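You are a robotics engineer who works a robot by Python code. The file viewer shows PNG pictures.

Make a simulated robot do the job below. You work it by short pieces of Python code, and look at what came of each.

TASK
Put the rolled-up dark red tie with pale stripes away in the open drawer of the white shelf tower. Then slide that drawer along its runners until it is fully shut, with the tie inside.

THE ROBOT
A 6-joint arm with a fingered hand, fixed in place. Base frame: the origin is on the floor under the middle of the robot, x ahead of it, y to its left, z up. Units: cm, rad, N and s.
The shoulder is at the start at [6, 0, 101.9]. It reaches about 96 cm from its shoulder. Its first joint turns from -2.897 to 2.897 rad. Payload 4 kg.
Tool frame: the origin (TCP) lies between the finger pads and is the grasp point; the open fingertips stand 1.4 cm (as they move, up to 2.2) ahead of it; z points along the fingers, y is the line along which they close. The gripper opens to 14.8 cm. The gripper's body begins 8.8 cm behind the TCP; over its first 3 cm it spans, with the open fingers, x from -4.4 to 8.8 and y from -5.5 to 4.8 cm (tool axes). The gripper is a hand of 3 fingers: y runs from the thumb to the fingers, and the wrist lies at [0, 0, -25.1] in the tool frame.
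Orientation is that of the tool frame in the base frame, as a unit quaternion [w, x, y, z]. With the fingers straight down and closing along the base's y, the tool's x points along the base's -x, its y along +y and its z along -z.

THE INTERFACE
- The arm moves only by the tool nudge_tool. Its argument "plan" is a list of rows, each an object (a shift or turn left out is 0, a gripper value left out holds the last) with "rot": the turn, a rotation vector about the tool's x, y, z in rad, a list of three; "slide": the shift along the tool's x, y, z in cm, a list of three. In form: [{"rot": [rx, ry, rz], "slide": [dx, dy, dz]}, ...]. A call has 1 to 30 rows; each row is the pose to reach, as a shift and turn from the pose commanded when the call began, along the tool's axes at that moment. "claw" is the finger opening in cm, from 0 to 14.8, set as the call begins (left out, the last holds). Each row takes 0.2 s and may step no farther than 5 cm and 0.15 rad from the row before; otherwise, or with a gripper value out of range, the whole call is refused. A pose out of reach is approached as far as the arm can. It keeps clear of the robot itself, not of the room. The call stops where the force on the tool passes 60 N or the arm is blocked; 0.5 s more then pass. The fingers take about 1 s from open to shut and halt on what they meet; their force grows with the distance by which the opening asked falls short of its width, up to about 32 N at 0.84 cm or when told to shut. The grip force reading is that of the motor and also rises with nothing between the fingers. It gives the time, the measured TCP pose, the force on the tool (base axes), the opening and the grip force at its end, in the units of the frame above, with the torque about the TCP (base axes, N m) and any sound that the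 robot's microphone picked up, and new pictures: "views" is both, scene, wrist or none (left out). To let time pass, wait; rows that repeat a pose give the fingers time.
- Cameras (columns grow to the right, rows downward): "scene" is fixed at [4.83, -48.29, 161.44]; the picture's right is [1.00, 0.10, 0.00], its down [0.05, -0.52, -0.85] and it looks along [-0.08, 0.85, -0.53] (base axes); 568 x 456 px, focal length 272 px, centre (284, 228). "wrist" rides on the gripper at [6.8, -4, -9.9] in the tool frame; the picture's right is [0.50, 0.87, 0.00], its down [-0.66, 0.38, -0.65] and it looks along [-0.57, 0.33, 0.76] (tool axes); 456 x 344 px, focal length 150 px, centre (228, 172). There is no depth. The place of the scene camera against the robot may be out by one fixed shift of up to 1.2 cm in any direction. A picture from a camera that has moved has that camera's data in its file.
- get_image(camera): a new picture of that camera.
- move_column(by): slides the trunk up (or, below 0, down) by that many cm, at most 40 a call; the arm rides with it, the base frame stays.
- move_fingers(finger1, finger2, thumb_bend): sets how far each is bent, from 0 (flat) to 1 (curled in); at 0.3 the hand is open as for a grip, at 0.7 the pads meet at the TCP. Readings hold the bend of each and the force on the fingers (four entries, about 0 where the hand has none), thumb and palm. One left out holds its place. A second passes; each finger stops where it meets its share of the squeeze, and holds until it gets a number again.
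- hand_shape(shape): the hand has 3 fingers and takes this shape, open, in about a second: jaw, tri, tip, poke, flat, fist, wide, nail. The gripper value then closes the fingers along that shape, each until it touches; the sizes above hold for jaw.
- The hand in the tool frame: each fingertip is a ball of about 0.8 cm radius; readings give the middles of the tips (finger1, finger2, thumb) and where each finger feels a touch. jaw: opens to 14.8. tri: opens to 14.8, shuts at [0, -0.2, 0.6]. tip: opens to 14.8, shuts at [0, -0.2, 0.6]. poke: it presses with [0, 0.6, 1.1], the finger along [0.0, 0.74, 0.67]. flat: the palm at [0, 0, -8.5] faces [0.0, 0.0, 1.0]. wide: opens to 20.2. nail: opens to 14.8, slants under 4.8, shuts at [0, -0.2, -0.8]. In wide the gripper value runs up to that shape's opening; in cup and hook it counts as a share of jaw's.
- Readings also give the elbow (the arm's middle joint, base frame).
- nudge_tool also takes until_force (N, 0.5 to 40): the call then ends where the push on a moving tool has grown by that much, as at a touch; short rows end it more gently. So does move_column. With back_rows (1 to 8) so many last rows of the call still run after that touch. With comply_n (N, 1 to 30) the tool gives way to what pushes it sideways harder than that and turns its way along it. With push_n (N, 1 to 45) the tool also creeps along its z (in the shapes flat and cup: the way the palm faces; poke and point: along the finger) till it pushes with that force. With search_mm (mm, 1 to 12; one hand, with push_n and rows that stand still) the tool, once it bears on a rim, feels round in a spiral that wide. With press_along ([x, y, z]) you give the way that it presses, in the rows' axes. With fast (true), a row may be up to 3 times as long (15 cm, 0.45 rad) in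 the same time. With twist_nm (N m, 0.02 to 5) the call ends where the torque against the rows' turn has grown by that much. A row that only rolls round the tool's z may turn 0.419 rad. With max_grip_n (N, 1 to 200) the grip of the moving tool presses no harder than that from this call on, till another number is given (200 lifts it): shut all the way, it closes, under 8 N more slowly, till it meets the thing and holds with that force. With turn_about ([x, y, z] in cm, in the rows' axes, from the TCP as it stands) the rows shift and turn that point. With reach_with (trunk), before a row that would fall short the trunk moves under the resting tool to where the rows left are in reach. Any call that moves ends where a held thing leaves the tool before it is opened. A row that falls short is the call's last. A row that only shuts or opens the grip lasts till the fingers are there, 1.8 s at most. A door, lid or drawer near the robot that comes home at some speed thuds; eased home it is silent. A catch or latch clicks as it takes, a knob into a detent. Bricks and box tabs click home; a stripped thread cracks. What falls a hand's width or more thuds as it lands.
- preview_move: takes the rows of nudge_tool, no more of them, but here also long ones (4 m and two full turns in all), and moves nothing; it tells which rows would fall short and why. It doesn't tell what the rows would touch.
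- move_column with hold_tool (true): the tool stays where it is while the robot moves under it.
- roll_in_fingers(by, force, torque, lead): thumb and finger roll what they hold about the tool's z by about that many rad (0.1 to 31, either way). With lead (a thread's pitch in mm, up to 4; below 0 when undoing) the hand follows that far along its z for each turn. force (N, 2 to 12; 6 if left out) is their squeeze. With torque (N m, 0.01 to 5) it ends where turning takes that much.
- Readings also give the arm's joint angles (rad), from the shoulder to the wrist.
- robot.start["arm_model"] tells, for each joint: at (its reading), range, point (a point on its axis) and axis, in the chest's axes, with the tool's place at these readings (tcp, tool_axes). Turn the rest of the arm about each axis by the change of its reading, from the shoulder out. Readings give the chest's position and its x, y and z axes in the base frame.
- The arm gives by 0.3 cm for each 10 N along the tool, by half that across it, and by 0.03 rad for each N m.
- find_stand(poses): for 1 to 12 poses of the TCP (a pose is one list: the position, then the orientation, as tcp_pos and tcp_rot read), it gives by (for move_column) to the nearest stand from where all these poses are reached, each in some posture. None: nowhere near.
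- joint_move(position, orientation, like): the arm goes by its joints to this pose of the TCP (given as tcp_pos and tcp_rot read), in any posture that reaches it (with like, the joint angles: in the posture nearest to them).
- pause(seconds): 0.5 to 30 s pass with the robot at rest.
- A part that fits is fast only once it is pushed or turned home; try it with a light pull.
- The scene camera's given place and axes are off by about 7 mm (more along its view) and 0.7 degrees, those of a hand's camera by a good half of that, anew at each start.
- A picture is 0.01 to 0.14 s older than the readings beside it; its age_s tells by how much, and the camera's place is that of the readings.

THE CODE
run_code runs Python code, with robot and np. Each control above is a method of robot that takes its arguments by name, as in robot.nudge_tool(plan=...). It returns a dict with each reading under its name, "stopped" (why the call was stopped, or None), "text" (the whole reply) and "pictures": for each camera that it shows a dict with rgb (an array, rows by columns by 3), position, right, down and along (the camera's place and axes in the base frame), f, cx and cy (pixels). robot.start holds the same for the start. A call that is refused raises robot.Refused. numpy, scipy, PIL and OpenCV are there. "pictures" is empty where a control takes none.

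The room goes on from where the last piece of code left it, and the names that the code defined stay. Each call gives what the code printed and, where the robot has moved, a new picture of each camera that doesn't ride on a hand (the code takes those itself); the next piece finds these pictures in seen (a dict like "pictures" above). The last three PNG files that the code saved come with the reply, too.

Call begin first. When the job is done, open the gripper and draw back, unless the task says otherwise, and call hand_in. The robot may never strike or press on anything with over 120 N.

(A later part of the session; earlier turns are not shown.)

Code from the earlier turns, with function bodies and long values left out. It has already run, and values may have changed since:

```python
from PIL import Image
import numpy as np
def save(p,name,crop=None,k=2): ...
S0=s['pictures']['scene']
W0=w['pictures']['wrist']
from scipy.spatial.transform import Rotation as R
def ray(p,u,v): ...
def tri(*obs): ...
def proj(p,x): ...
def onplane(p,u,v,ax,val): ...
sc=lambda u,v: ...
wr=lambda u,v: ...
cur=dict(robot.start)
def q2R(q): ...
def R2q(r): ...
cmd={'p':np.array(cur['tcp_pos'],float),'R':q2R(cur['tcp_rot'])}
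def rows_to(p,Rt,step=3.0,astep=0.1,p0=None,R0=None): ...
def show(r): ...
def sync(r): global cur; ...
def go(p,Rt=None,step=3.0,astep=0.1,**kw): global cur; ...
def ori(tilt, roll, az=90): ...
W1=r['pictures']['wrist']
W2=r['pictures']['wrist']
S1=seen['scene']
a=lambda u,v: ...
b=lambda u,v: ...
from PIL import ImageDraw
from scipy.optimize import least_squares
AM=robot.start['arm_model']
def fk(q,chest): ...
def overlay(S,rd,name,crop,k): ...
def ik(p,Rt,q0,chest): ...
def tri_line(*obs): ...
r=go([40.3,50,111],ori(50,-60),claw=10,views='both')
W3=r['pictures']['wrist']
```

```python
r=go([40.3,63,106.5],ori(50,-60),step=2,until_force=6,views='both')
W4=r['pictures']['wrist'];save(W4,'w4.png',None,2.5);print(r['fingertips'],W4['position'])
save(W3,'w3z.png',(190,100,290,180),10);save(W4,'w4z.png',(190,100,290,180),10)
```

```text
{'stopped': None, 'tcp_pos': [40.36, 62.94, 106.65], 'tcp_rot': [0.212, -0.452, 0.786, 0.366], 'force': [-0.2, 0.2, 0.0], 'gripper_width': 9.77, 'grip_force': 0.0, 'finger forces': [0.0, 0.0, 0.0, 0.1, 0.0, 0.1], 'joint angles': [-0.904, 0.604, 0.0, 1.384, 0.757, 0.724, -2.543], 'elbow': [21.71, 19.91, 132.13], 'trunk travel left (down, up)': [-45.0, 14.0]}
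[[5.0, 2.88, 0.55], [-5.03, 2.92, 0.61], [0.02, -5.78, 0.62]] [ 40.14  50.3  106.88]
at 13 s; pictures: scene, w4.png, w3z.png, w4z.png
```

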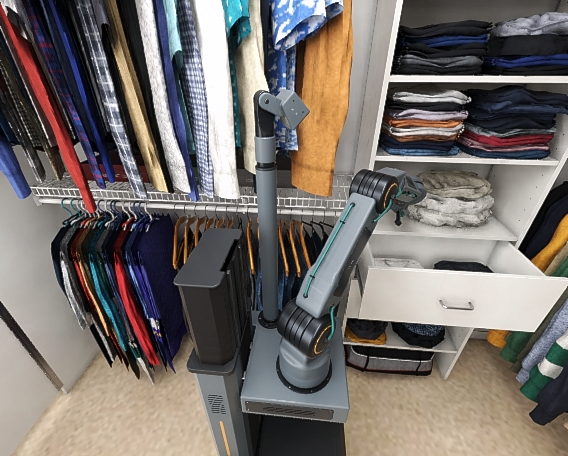

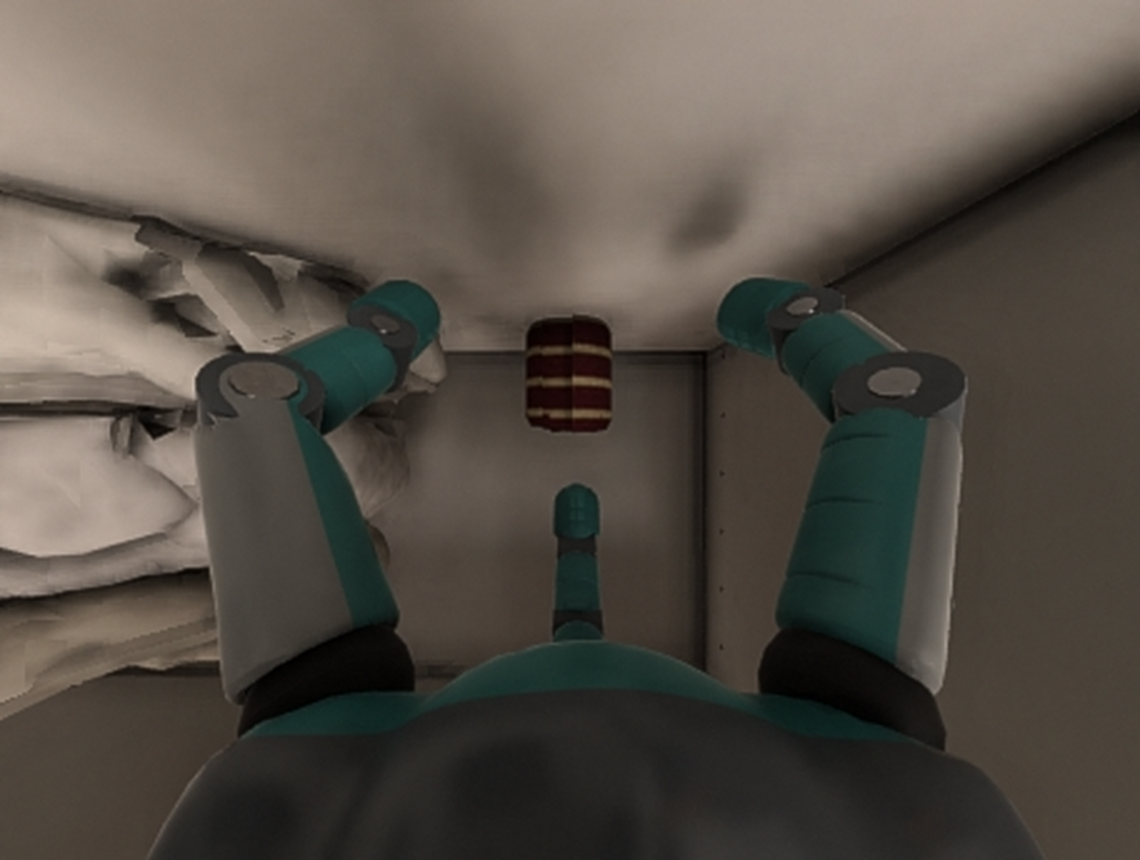

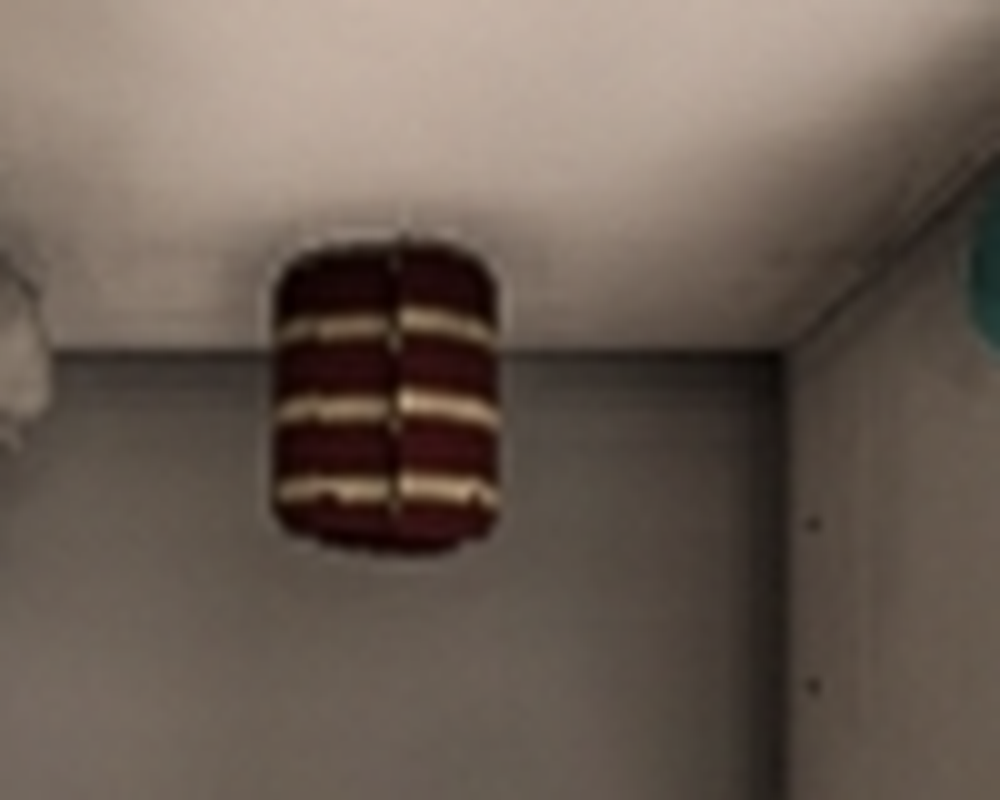

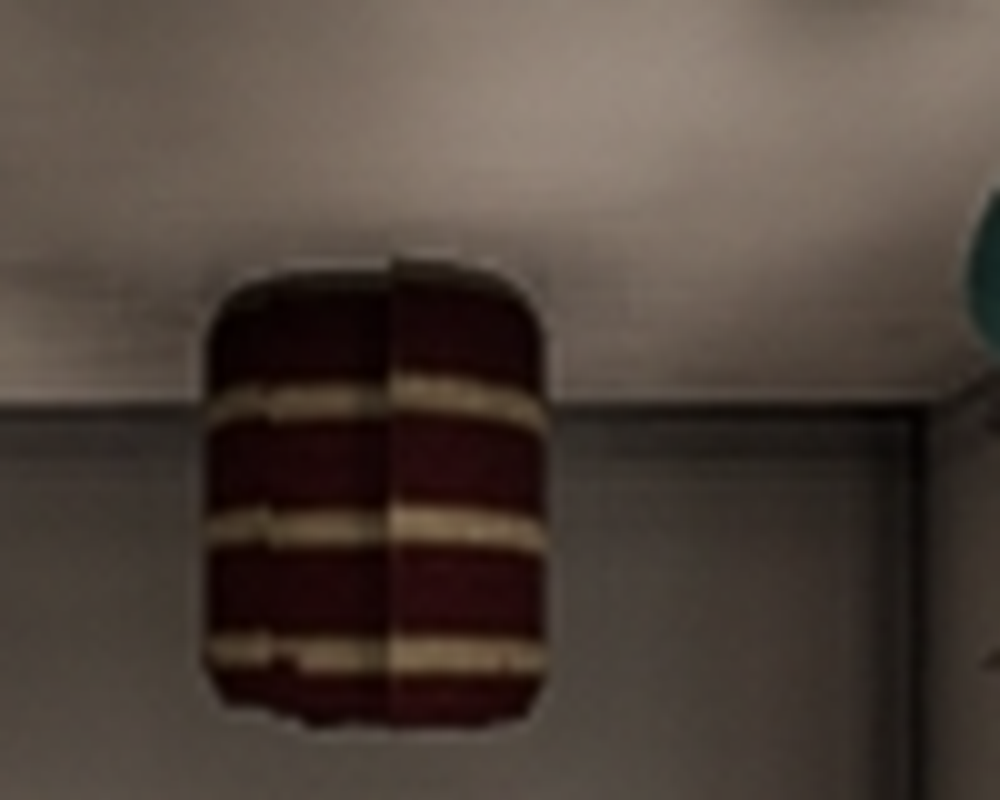

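```python
z1=lambda u,v:(W1,180+u/10,140+v/10);z2=lambda u,v:(W2,215+u/10,150+v/10)
z3=lambda u,v:(W3,190+u/10,100+v/10);z4=lambda u,v:(W4,190+u/10,100+v/10)
print('seam bottom',tri(z1(482,272),z2(518,255),z3(402,240),z4(392,260)))
print('seam stripe1',tri(z1(484,322),z2(528,305),z3(402,318),z4(394,388)))
print('seam stripe2',tri(z1(484,375),z2(533,367),z3(402,400),z4(394,522)))
print('seam stripe3',tri(z1(484,437),z2(540,432),z3(402,486),z4(394,655)))
print('back corner',tri(z1(795,425),z2(778,393),z3(785,350),z4(925,405)))
print('shelf edge',tri_line(a(568,289),b(568,316),(W3,568/2.5,152/2.5)))
for y in (74,75,76):
    print(y,[onplane(*z,1,y) for z in (z4(205,530),z4(548,530),z4(380,728),z3(275,410),z3(500,410))])
```

```text
seam bottom (array([ 39.98,  72.94, 100.44]), [0.03, 0.03, 0.1, 0.12])
seam stripe1 (array([ 39.95,  72.77, 102.35]), [0.08, 0.09, 0.09, 0.09])
seam stripe2 (array([ 39.96,  72.91, 104.28]), [0.05, 0.02, 0.07, 0.04])
seam stripe3 (array([ 39.95,  73.18, 106.28]), [0.05, 0.03, 0.07, 0.05])
back corner (array([ 27.75,  84.33, 100.41]), [0.13, 0.24, 0.08, 0.19])
shelf edge [ 52.27 100.63]
74 [array([ 42.95,  74.  , 104.24]), array([ 37.55,  74.  , 104.25]), array([ 40.19,  74.  , 107.37]), array([ 43.07,  74.  , 104.37]), array([ 37.55,  74.  , 104.37])]
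75 [array([ 43.07,  75.  , 104.13]), array([ 37.44,  75.  , 104.14]), array([ 40.2 ,  75.  , 107.39]), array([ 43.14,  75.  , 104.18]), array([ 37.48,  75.  , 104.17])]
76 [array([ 43.19,  76.  , 104.02]), array([ 37.33,  76.  , 104.03]), array([ 40.2 ,  76.  , 107.41]), array([ 43.21,  76.  , 103.98]), array([ 37.4 ,  76.  , 103.98])]
at 13 s; pictures: none, as the robot has not moved
```

```python
Rg=ori(56,-60)
r=go([40.25,70,106.5],Rg,step=2,until_force=5)
if not r['stopped']:
    r=go([40.25,76.6,106.3],Rg,step=1,until_force=4,views='both')
W5=robot.get_image(camera='wrist')['pictures']['wrist'];save(W5,'w5.png',None,2.5)
def tips(r): return np.array(r['tcp_pos'])+q2R(r['tcp_rot']).apply(r['fingertips'])
print(r['bend'],tips(r),r['chest position'])
save(robot.get_image(camera='scene')['pictures']['scene'],'s.png',(340,130,460,250),8)
```

```text
{'stopped': None, 'tcp_pos': [40.09, 69.82, 106.73], 'tcp_rot': [0.235, -0.443, 0.764, 0.407], 'force': [0.3, -0.3, 0.3], 'gripper_width': 9.77, 'grip_force': 0.0, 'finger forces': [0.0, 0.0, 0.0, 0.1, 0.0, 0.1], 'joint angles': [-0.962, 0.737, 0.0, 1.197, 0.862, 0.677, -2.546], 'elbow': [22.88, 23.83, 128.58], 'trunk travel left (down, up)': [-45.0, 14.0]}
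{'stopped': None, 'tcp_pos': [40.34, 76.6, 106.39], 'tcp_rot': [0.235, -0.442, 0.765, 0.406], 'force': [-0.6, 0.2, 0.3], 'gripper_width': 9.77, 'grip_force': 0.1, 'finger forces': [0.0, 0.0, 0.1, 0.1, 0.0, 0.0], 'joint angles': [-1.018, 0.941, 0.0, 0.792, 0.581, 0.773, -2.244], 'elbow': [23.82, 28.89, 122.11], 'trunk travel left (down, up)': [-45.0, 14.0]}
[0.43, 0.43, 0.44] [[ 35.35  75.44 103.68]
 [ 40.32  80.36 110.87]
 [ 45.34  75.49 103.64]] [0.02, 0.21, 101.79]
at 20 s; pictures: scene, w5.png, s.png
```

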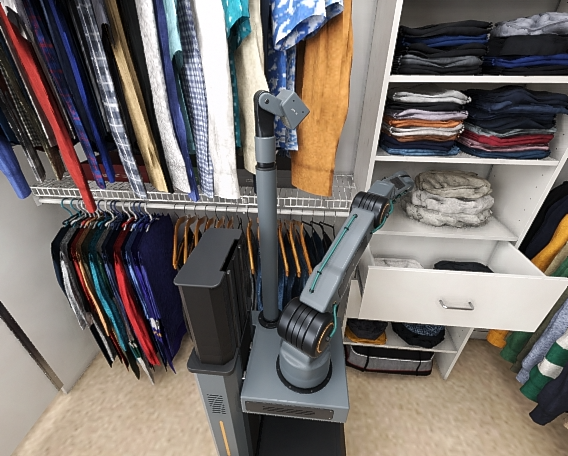

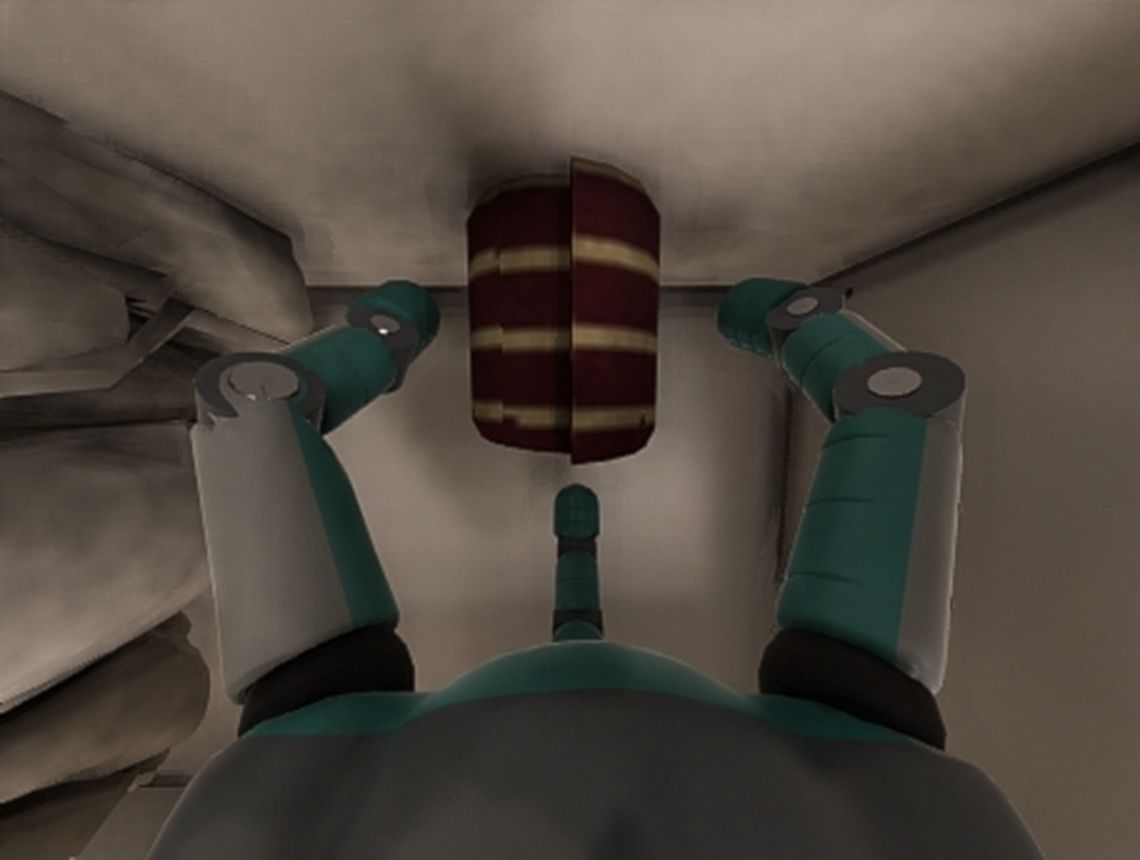

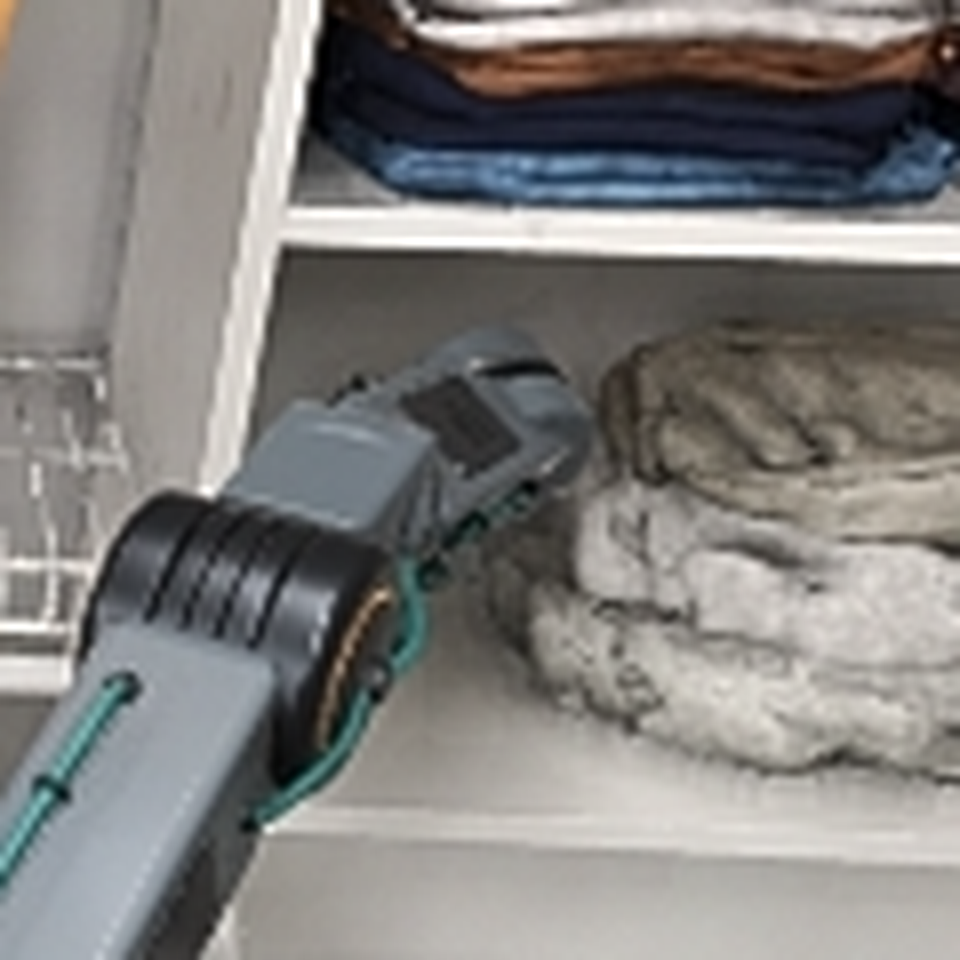

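```python
w5=lambda u,v:(W5,u/2.5,v/2.5)
print('seam',tri(z1(484,375),z2(533,367),z3(402,400),z4(394,522),w5(573,336)))
print([onplane(*w5(u,340),1,76) for u in (470,658)],[proj(W5,t)*2.5 for t in tips(cur)])
r=go([40.65,76.6,106.4],Rg,step=0.5,max_grip_n=14)
r=robot.move_fingers(finger1=0.62,thumb_bend=0.62);print(r['text']);print(tips(r))
W6=robot.get_image(camera='wrist')['pictures']['wrist'];save(W6,'w6.png',None,2.5)
```

```text
seam (array([ 40.01,  72.79, 104.33]), [0.1, 0.01, 0.06, 0.07, 0.17])
[array([ 43.42,  76.  , 104.09]), array([ 37.45,  76.  , 104.08])] [array([732.25, 324.24]), array([568.14, 503.96]), array([401.8, 322.7])]
{'stopped': None, 'tcp_pos': [40.75, 76.41, 106.43], 'tcp_rot': [0.235, -0.442, 0.765, 0.406], 'force': [-0.3, -0.3, 0.5], 'gripper_width': 9.77, 'grip_force': 0.0, 'finger forces': [0.0, 0.0, 0.0, 0.0, 0.1, 0.0], 'joint angles': [-1.012, 0.949, 0.0, 0.77, 0.571, 0.789, -2.243], 'elbow': [23.97, 29.05, 122.03], 'trunk travel left (down, up)': [-45.0, 14.0]}
clock: 21.5
tcp_pos: [40.76, 76.43, 106.42]
tcp_rot: [0.235, -0.441, 0.765, 0.406]
force: [0.7, -0.9, -0.3]
mean force: [0.08, 0.15, -0.13]
torque: [-0.01, 0.03, -0.01]
gripper_width: 5.23
grip_force: 4.2
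shape: fingers
bend: [0.5, 0.43, 0.58]
finger forces: [4.3, 0.0, 0.1, 0.0, 4.3, 0.0]
fingertips: [[3.69, 2.31, 0.78], [-5.03, 2.92, 0.61], [-0.02, -3.24, 0.72]]
touch: [[3.36, 1.79, 0.71], -, [0.32, -2.78, 0.85]]
joint angles: [-1.012, 0.949, 0.0, 0.77, 0.572, 0.787, -2.243]
elbow: [24.39, 29.27, 121.55]
trunk travel left (down, up): [-45.0, 14.0]
chest position: [0.02, 0.21, 101.79]
chest axes: [[1.0, 0.0, -0.0003], [0.0, 1.0, -0.0017], [0.0003, 0.0017, 1.0]]
[[ 36.91  75.94 104.29]
 [ 40.75  80.19 110.9 ]
 [ 43.58  76.13 104.69]]
at 22 s; pictures: scene, w6.png
```

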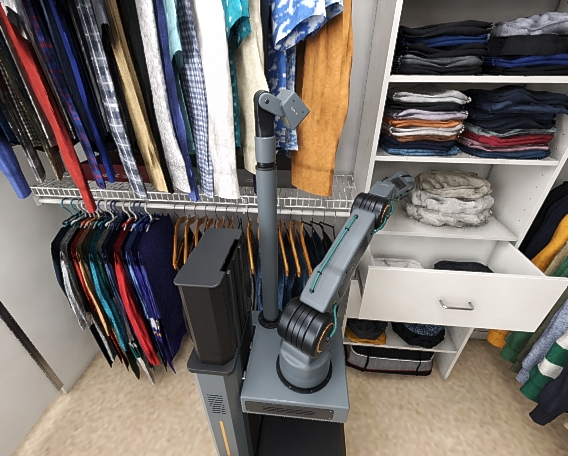

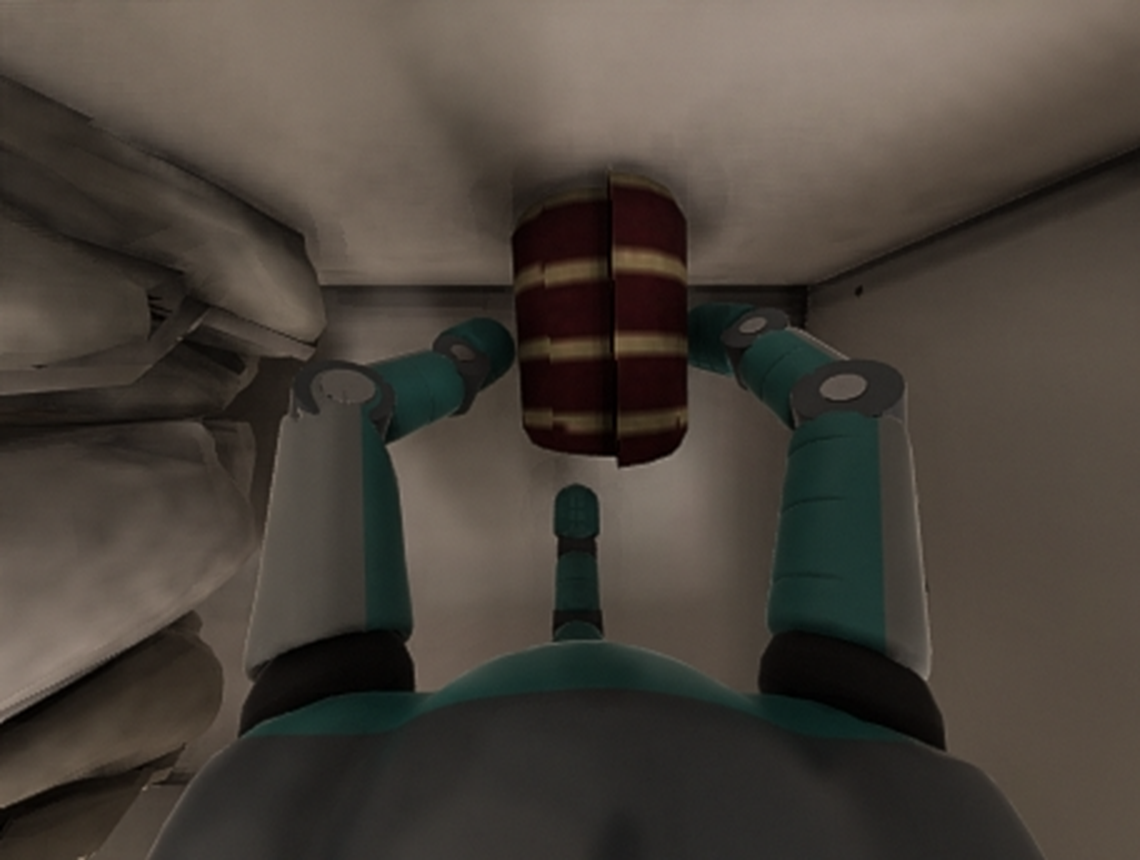

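```python
r=go([40.65,75.6,107.9],Rg,step=0.5,views='wrist');print(r['bend'],r['fingertips'],r.get('touch'))
W7=r['pictures']['wrist'];save(W7,'w7.png',None,2.5)
r=robot.pause(seconds=1.5);print(r['text'])
```

```text
{'stopped': None, 'tcp_pos': [40.73, 75.4, 108.09], 'tcp_rot': [0.235, -0.441, 0.765, 0.406], 'force': [-0.4, -0.7, 0.0], 'gripper_width': 5.04, 'grip_force': 3.9, 'finger forces': [3.6, 0.0, 0.0, 0.0, 3.5, 0.0], 'joint angles': [-1.004, 0.904, 0.0, 0.815, 0.576, 0.794, -2.253], 'elbow': [23.52, 28.12, 123.53], 'trunk travel left (down, up)': [-45.0, 14.0]}
[0.51, 0.43, 0.58] [[3.57, 2.26, 0.85], [-5.03, 2.92, 0.61], [0.02, -3.29, 0.76]] [[3.32, 1.62, 0.7], None, [0.25, -2.69, 0.85]]
clock: 24.3
tcp_pos: [40.72, 75.4, 108.09]
tcp_rot: [0.235, -0.441, 0.765, 0.406]
force: [-0.4, 0.7, -0.2]
mean force: [-0.13, 0.06, -0.42]
torque: [0.02, 0.02, 0.05]
gripper_width: 5.01
grip_force: 3.1
shape: fingers
bend: [0.51, 0.43, 0.58]
finger forces: [3.5, 0.0, 0.0, 0.0, 3.5, 0.0]
fingertips: [[3.57, 2.26, 0.85], [-5.03, 2.92, 0.61], [0.02, -3.29, 0.76]]
touch: [[3.26, 1.69, 0.72], -, [0.29, -2.69, 0.92]]
joint angles: [-1.004, 0.904, 0.0, 0.815, 0.574, 0.796, -2.253]
elbow: [23.52, 28.12, 123.53]
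trunk travel left (down, up): [-45.0, 14.0]
chest position: [0.02, 0.21, 101.79]
chest axes: [[1.0, 0.0, -0.0003], [0.0, 1.0, -0.0017], [0.0003, 0.0017, 1.0]]
at 24 s; pictures: scene, w7.png
```

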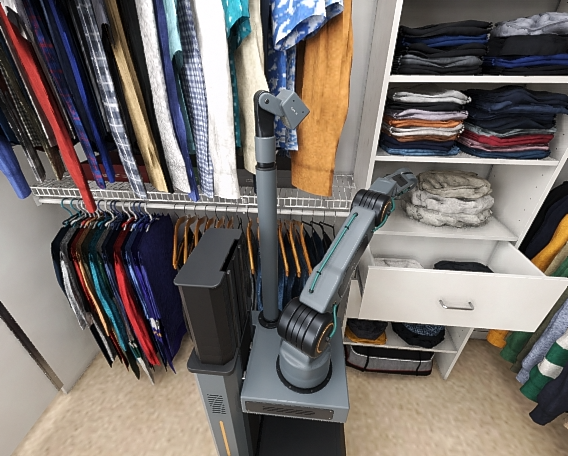

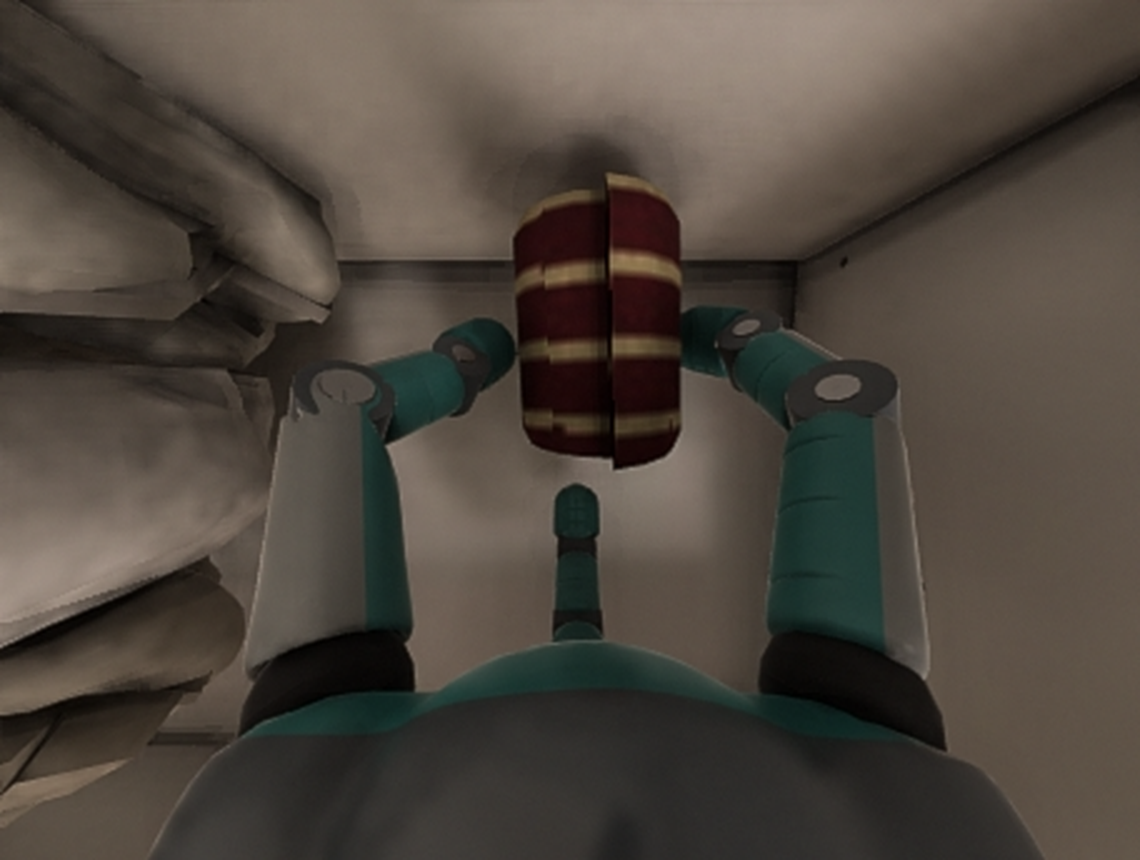

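```python
r=go([40.65,60,108.2],Rg,step=1.2);print(r['bend'])
r=go([43,44,110],Rg,step=1.5,views='wrist');print(r['bend'])
W8=r['pictures']['wrist'];save(W8,'w8.png',None,2.5)
w0=lambda u,v:(W0,130+u/5,20+v/5)
print('grey collar ends',tri(a(478,193),b(597,212),w0(570,675)),tri(a(575,193),b(697,208),w0(648,568)))
print('grey collar apex',tri(a(524,116),b(657,131),w0(528,595)))
for z in (83,85):
    print(z,'dark',[onplane(*w0(u,v),2,z) for u,v in ((255,690),(195,830),(395,912),(485,790))])
    print(z,'grey',[onplane(*w0(u,v),2,z) for u,v in ((420,355),(312,620),(545,720),(692,520))])
for pos,az in (([70,41.5,110],5),([70,41.5,90],5)):
    q,c=ik(np.array(pos,float),ori(56,-60,az),cur['joint angles'],cur['chest position']);P,A,t,T=fk(q,cur['chest position']);print(q,c,P[3],P[5],A[4],A[5])
print(robot.preview_move(plan=rows_to([62,41.5,110],ori(56,-60,5),2,0.07))['text'])
```

```text
{'stopped': None, 'tcp_pos': [40.56, 59.81, 108.27], 'tcp_rot': [0.235, -0.441, 0.765, 0.406], 'force': [0.5, 0.1, 0.1], 'gripper_width': 5.0, 'grip_force': 3.8, 'finger forces': [3.5, 0.1, 0.1, 0.0, 3.5, 0.0], 'joint angles': [-0.845, 0.522, 0.0, 1.546, 1.045, 0.723, -2.855], 'elbow': [20.98, 16.82, 133.84], 'trunk travel left (down, up)': [-45.0, 14.0]}
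[0.51, 0.43, 0.58]
{'stopped': None, 'tcp_pos': [42.15, 50.52, 109.68], 'tcp_rot': [0.231, -0.44, 0.767, 0.405], 'force': [0.1, -0.2, -1.4], 'gripper_width': 5.0, 'grip_force': 3.4, 'finger forces': [3.5, 0.0, 0.0, 0.0, 3.4, 0.0], 'joint angles': [-0.689, 0.384, 0.0, 1.73, 1.023, 0.859, -3.016], 'elbow': [20.23, 11.6, 137.01], 'trunk travel left (down, up)': [-45.0, 14.0]}
clock: 29.3
tcp_pos: [42.15, 50.52, 109.68]
tcp_rot: [0.231, -0.44, 0.767, 0.405]
force: [0.1, -0.2, -1.4]
torque: [0.01, -0.01, 0.01]
gripper_width: 5.0
grip_force: 3.4
shape: fingers
bend: [0.51, 0.43, 0.58]
finger forces: [3.5, 0.0, 0.0, 0.0, 3.4, 0.0]
fingertips: [[3.57, 2.26, 0.85], [-5.03, 2.92, 0.61], [0.02, -3.29, 0.76]]
touch: [[3.36, 1.73, 0.71], -, [0.31, -2.66, 0.78]]
joint angles: [-0.689, 0.384, 0.0, 1.73, 1.023, 0.859, -3.016]
elbow: [20.23, 11.6, 137.01]
out of reach, approached as far as the arm can: row 7 (row 7: joint 6 at its end (1 is at the shoulder); short by 0.8 cm and 0.017 rad)
joints allow a turn about the tool's z of: [5.934, 0.0]
trunk travel left (down, up): [-45.0, 14.0]
chest position: [0.06, 0.22, 101.84]
chest axes: [[1.0, 0.0, -0.0002], [0.0, 1.0, -0.001], [0.0002, 0.001, 1.0]]
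[0.51, 0.43, 0.58]
grey collar ends (array([49.53, 53.49, 84.63]), [0.27, 0.15, 0.14]) (array([39.39, 53.35, 84.46]), [0.2, 0.09, 0.11])
grey collar apex (array([44.59, 46.61, 85.21]), [0.45, 0.28, 0.38])
83 dark [array([64.22, 32.93, 83.  ]), array([82.88, 33.22, 83.  ]), array([84.71, 55.09, 83.  ]), array([64.53, 54.59, 83.  ])]
83 grey [array([35.55, 33.59, 83.  ]), array([55.8 , 34.58, 83.  ]), array([55.05, 54.97, 83.  ]), array([35.39, 54.34, 83.  ])]
85 dark [array([62.6 , 32.88, 85.  ]), array([80.51, 33.16, 85.  ]), array([82.27, 54.15, 85.  ]), array([62.9 , 53.67, 85.  ])]
85 grey [array([35.09, 33.52, 85.  ]), array([54.52, 34.46, 85.  ]), array([53.8 , 54.04, 85.  ]), array([34.93, 53.44, 85.  ])]
[-0.74  0.69  0.    1.19 -1.18  0.76 -1.44] 2.8168665233303305e-26 [ 26.54  18.84 129.85] [ 49.3   39.69 124.02] [ 0.7   0.64 -0.3 ] [-0.05  0.4  -0.91]
[-0.74  0.92  0.    1.41  1.63 -0.62 -3.43] 8.261981990424411e-21 [ 30.72  22.67 122.77] [ 49.29  39.69 104.02] [ 0.53  0.49 -0.69] [0.74 0.61 0.28]
every row is in reach
fingertips at the last pose, as now bent (base frame): [[60.6, 39.6, 106.4], [62.2, 47.3, 110.1], [64.2, 39.7, 111.9]]
at 29 s; pictures: scene, w8.png
```

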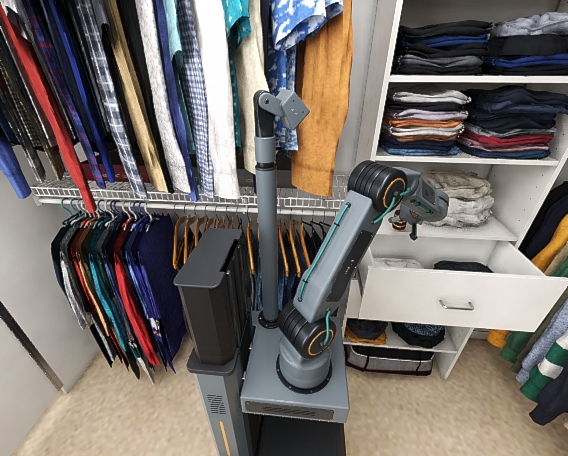

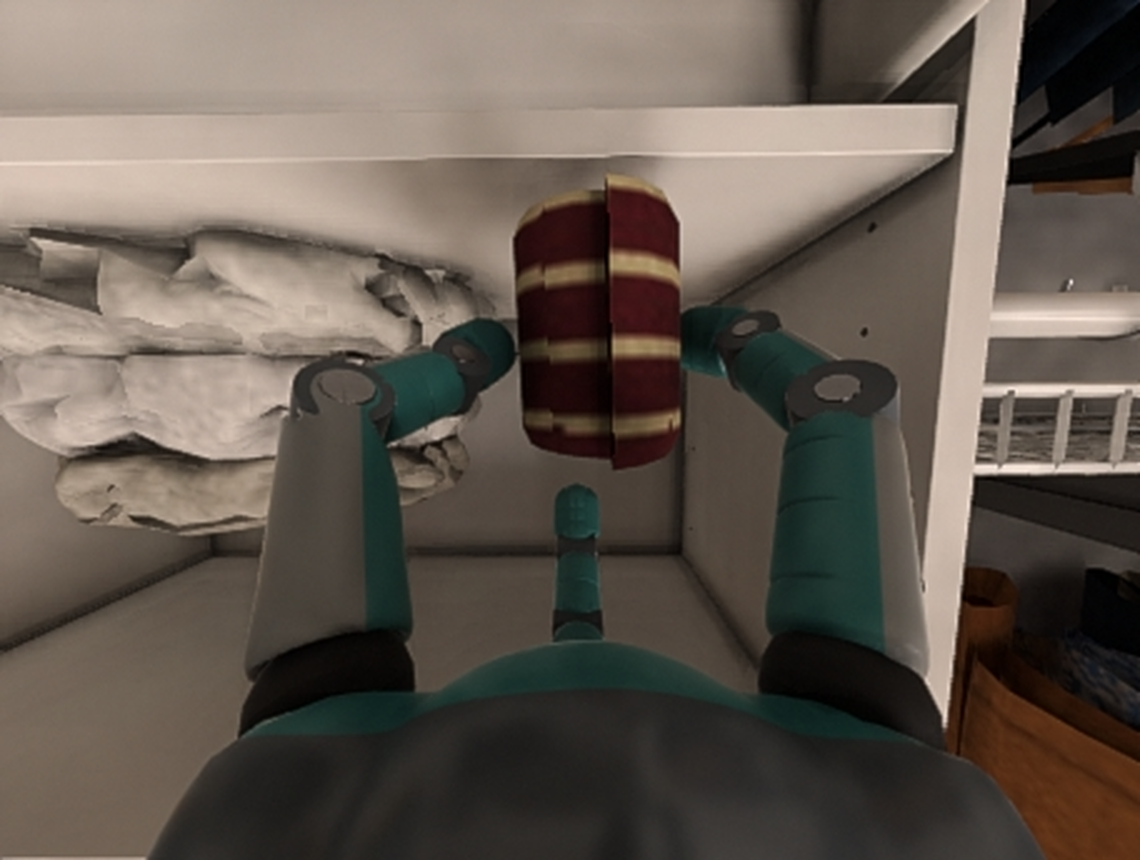

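```python
yaw=lambda az,th=56: R.from_euler('z',az-90,degrees=True)*ori(th,-60)
def sim(wps,q0=None,n=8,chest=None):
    q=np.array(cur['joint angles'] if q0 is None else q0);p0,R0=cmd['p'],cmd['R'];chest=cur['chest position'] if chest is None else chest
    for p,Rt in wps:
        p=np.array(p,float);rv=(R0.inv()*Rt).as_rotvec()
        for i in range(1,n*3+1):
            s=i/n/3;q,c=ik(p0+(p-p0)*s,R0*R.from_rotvec(rv*s),q,chest)
            if i%3==0:
                P,A,t,T=fk(q,chest);print(q,round(c,2),'tcp',t,'elb',P[3],'wr',P[5],'a6',A[5])
        p0,R0=p,Rt;print()
sim([([55,48,112],yaw(55)),([70,41.5,112],yaw(10)),([70,41.5,90],yaw(10))],n=5)
```

```text
[-0.68  0.38  0.    1.73  1.07  0.75 -2.93] 0.0 tcp [ 44.72  50.02 110.14] elb [ 19.95  11.35 137.  ] wr [ 42.23  29.46 124.28] a6 [0.37 0.84 0.4 ]
[-0.68  0.37  0.    1.72  1.1   0.64 -2.83] 0.0 tcp [ 47.29  49.51 110.61] elb [ 19.86  11.24 137.08] wr [ 42.3   29.4  124.72] a6 [0.39 0.82 0.42]
[-0.68  0.37  0.    1.71  1.11  0.52 -2.7 ] 0.0 tcp [ 49.86  49.01 111.07] elb [ 19.88  11.3  137.05] wr [ 42.44  29.64 125.16] a6 [0.39 0.81 0.43]
[-0.69  0.38  0.    1.68  1.06  0.41 -2.52] 0.0 tcp [ 52.43  48.5  111.54] elb [ 20.05  11.57 136.89] wr [ 42.69  30.17 125.59] a6 [0.35 0.83 0.43]
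[-0.7   0.4   0.    1.64  0.91  0.3  -2.25] 0.0 tcp [ 55.  48. 112.] elb [ 20.38  12.02 136.61] wr [ 43.08  30.97 126.02] a6 [0.24 0.89 0.39]

[-0.7   0.42  0.    1.6   0.48  0.19 -1.67] 0.0 tcp [ 58.   46.7 112. ] elb [ 20.87  12.58 136.21] wr [ 43.56  31.75 126.02] a6 [-0.02  0.99  0.14]
[-0.71  0.45  0.    1.55 -0.35  0.2  -0.76] 0.0 tcp [ 61.   45.4 112. ] elb [ 21.67  13.42 135.53] wr [ 44.4   32.89 126.02] a6 [-0.28  0.83 -0.48]
[-0.71  0.5   0.    1.46 -0.81  0.32 -0.29] 0.0 tcp [ 64.   44.1 112. ] elb [ 22.79  14.55 134.51] wr [ 45.65  34.34 126.02] a6 [-0.22  0.59 -0.77]
[-0.72  0.56  0.    1.35 -0.99  0.49 -0.13] 0.0 tcp [ 67.   42.8 112. ] elb [ 24.27  15.93 133.04] wr [ 47.35  36.03 126.02] a6 [-0.14  0.51 -0.85]
[-0.72  0.65  0.    1.2  -1.07  0.67 -0.09] 0.0 tcp [ 70.   41.5 112. ] elb [ 26.13  17.54 130.97] wr [ 49.53  37.89 126.02] a6 [-0.07  0.49 -0.87]

[-0.72  0.67  0.    1.3  -1.21  0.59  0.12] 0.0 tcp [ 70.   41.5 107.6] elb [ 26.74  18.06 130.21] wr [ 49.53  37.89 121.62] a6 [-0.09  0.33 -0.94]
[-0.72  0.71  0.    1.36 -1.39  0.54  0.35] 0.0 tcp [ 70.   41.5 103.2] elb [ 27.59  18.8  129.08] wr [ 49.53  37.89 117.22] a6 [-0.09  0.14 -0.99]
[-0.72  0.77  0.    1.42 -1.58  0.52  0.58] 0.0 tcp [70.  41.5 98.8] elb [ 28.62  19.7  127.58] wr [ 49.53  37.89 112.82] a6 [-0.06 -0.06 -1.  ]
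[-0.72  0.83  0.    1.45 -1.78  0.51  0.8 ] 0.0 tcp [70.  41.5 94.4] elb [ 29.76  20.69 125.71] wr [ 49.53  37.89 108.42] a6 [-0.01 -0.24 -0.97]
[-0.72  0.9   0.    1.46 -1.96  0.53  0.99] 0.0 tcp [70.  41.5 90. ] elb [ 30.94  21.72 123.49] wr [ 49.53  37.89 104.02] a6 [ 0.05 -0.39 -0.92]
at 29 s; pictures: none, as the robot has not moved
```

```python
r=go([55,47,112],yaw(55),step=1.0,astep=0.04);print(r['bend'])
if not r['stopped']:
    r=go([62,43.5,113],yaw(32),step=0.5,astep=0.015);print(r['bend'])
if not r['stopped']:
    r=go([70,41.5,110],yaw(8),step=0.7,astep=0.025,views='wrist');print(r['bend'])
W9=robot.get_image(camera='wrist')['pictures']['wrist'];save(W9,'w9.png',None,2.5)
```

```text
{'stopped': None, 'tcp_pos': [55.06, 46.94, 112.09], 'tcp_rot': [0.35, -0.193, 0.861, 0.315], 'force': [0.4, -0.6, 0.0], 'gripper_width': 5.0, 'grip_force': 3.5, 'finger forces': [3.5, 0.0, 0.0, 0.1, 3.5, 0.0], 'joint angles': [-0.679, 0.38, 0.0, 1.663, 0.962, 0.307, -2.314], 'elbow': [20.07, 11.22, 136.76], 'trunk travel left (down, up)': [-45.0, 14.0]}
[0.51, 0.43, 0.58]
{'stopped': None, 'tcp_pos': [62.12, 43.55, 112.97], 'tcp_rot': [0.404, -0.014, 0.883, 0.237], 'force': [-0.7, 0.7, -0.4], 'gripper_width': 4.96, 'grip_force': 3.8, 'finger forces': [3.4, 0.0, 0.0, 0.1, 3.4, 0.0], 'joint angles': [-0.703, 0.438, 0.0, 1.532, -0.641, 0.274, -0.478], 'elbow': [21.27, 12.86, 135.97], 'trunk travel left (down, up)': [-45.0, 14.0]}
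[0.51, 0.43, 0.58]
{'stopped': None, 'tcp_pos': [70.01, 41.43, 110.09], 'tcp_rot': [0.445, 0.166, 0.867, 0.151], 'force': [0.0, 0.2, -0.8], 'gripper_width': 4.96, 'grip_force': 3.6, 'finger forces': [3.4, 0.0, 0.1, 0.0, 3.5, 0.0], 'joint angles': [-0.726, 0.663, 0.0, 1.227, -1.152, 0.684, 0.012], 'elbow': [26.23, 18.07, 130.51], 'trunk travel left (down, up)': [-45.0, 14.0]}
[0.51, 0.43, 0.58]
at 43 s; pictures: scene, w9.png
```

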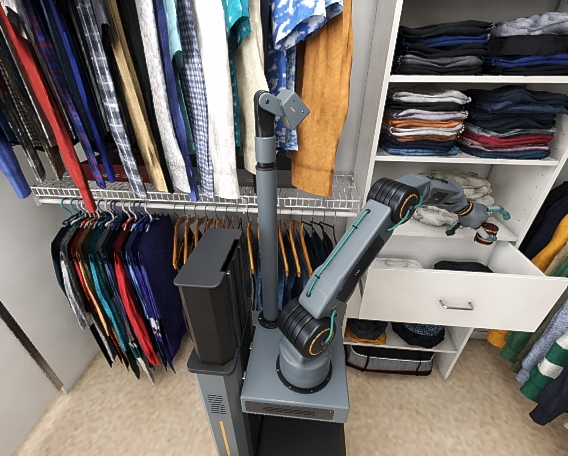

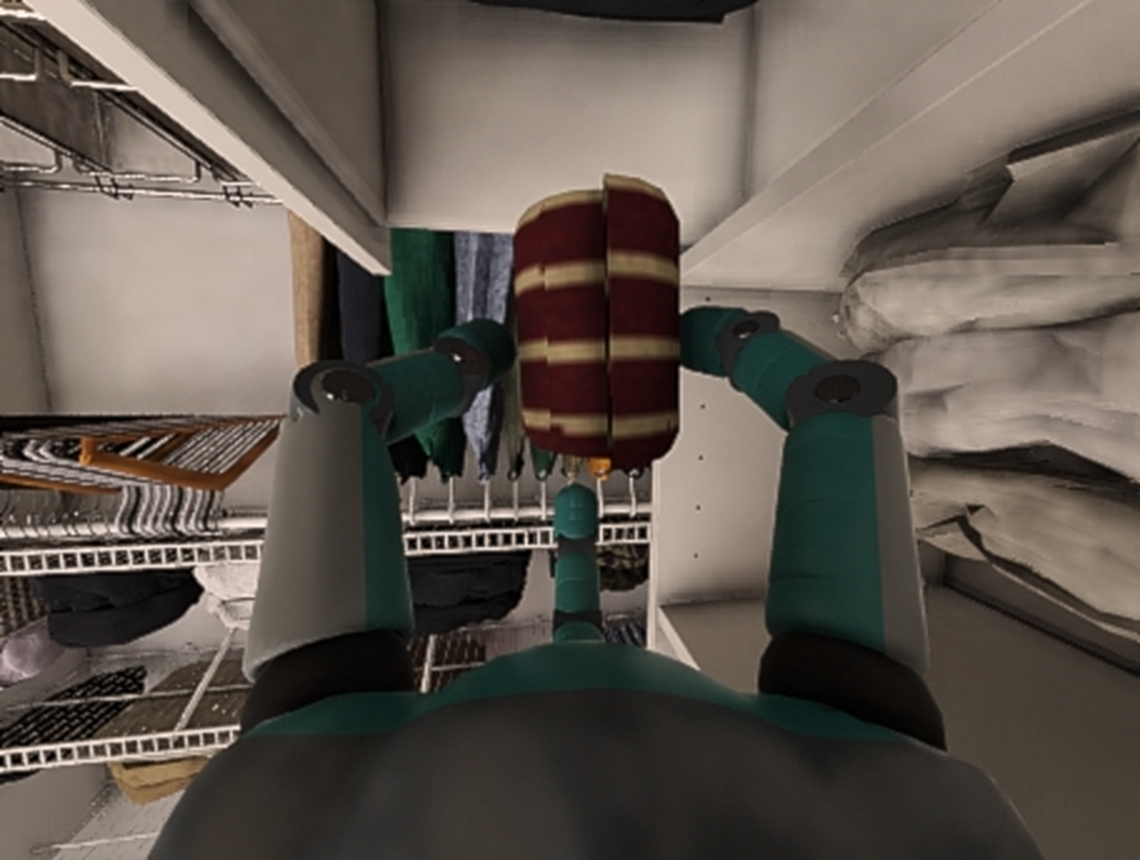

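```python
w9=lambda u,v:(W9,u/2.5,v/2.5)
print('front inner top edge',[onplane(*w9(u,v),2,99.3) for u,v in ((100,20),(385,262))])
print('shelf edge',[onplane(*w9(u,v),2,100.5) for u,v in ((1090,0),(690,275))])
r=go([71.5,42,97],yaw(6),step=1.5,until_force=4,views='wrist');print(r['bend'])
W10=r['pictures']['wrist'];save(W10,'w10.png',None,2.5)
save(robot.get_image(camera='scene')['pictures']['scene'],'s.png',(350,170,568,340),5)
```

```text
front inner top edge [array([70.56, 28.44, 99.3 ]), array([91.14, 29.11, 99.3 ])]
shelf edge [array([ 65.06,  52.34, 100.5 ]), array([ 86.37,  53.16, 100.5 ])]
{'stopped': None, 'tcp_pos': [71.6, 41.8, 97.11], 'tcp_rot': [0.446, 0.183, 0.864, 0.143], 'force': [0.4, 0.3, -0.5], 'gripper_width': 4.96, 'grip_force': 4.4, 'finger forces': [3.4, 0.0, 0.1, 0.0, 3.4, 0.0], 'joint angles': [-0.723, 0.841, 0.0, 1.312, -1.524, 0.593, 0.524], 'elbow': [29.93, 21.22, 125.17], 'trunk travel left (down, up)': [-45.0, 14.0]}
[0.51, 0.43, 0.58]
at 48 s; pictures: scene, w10.png, s.png
```

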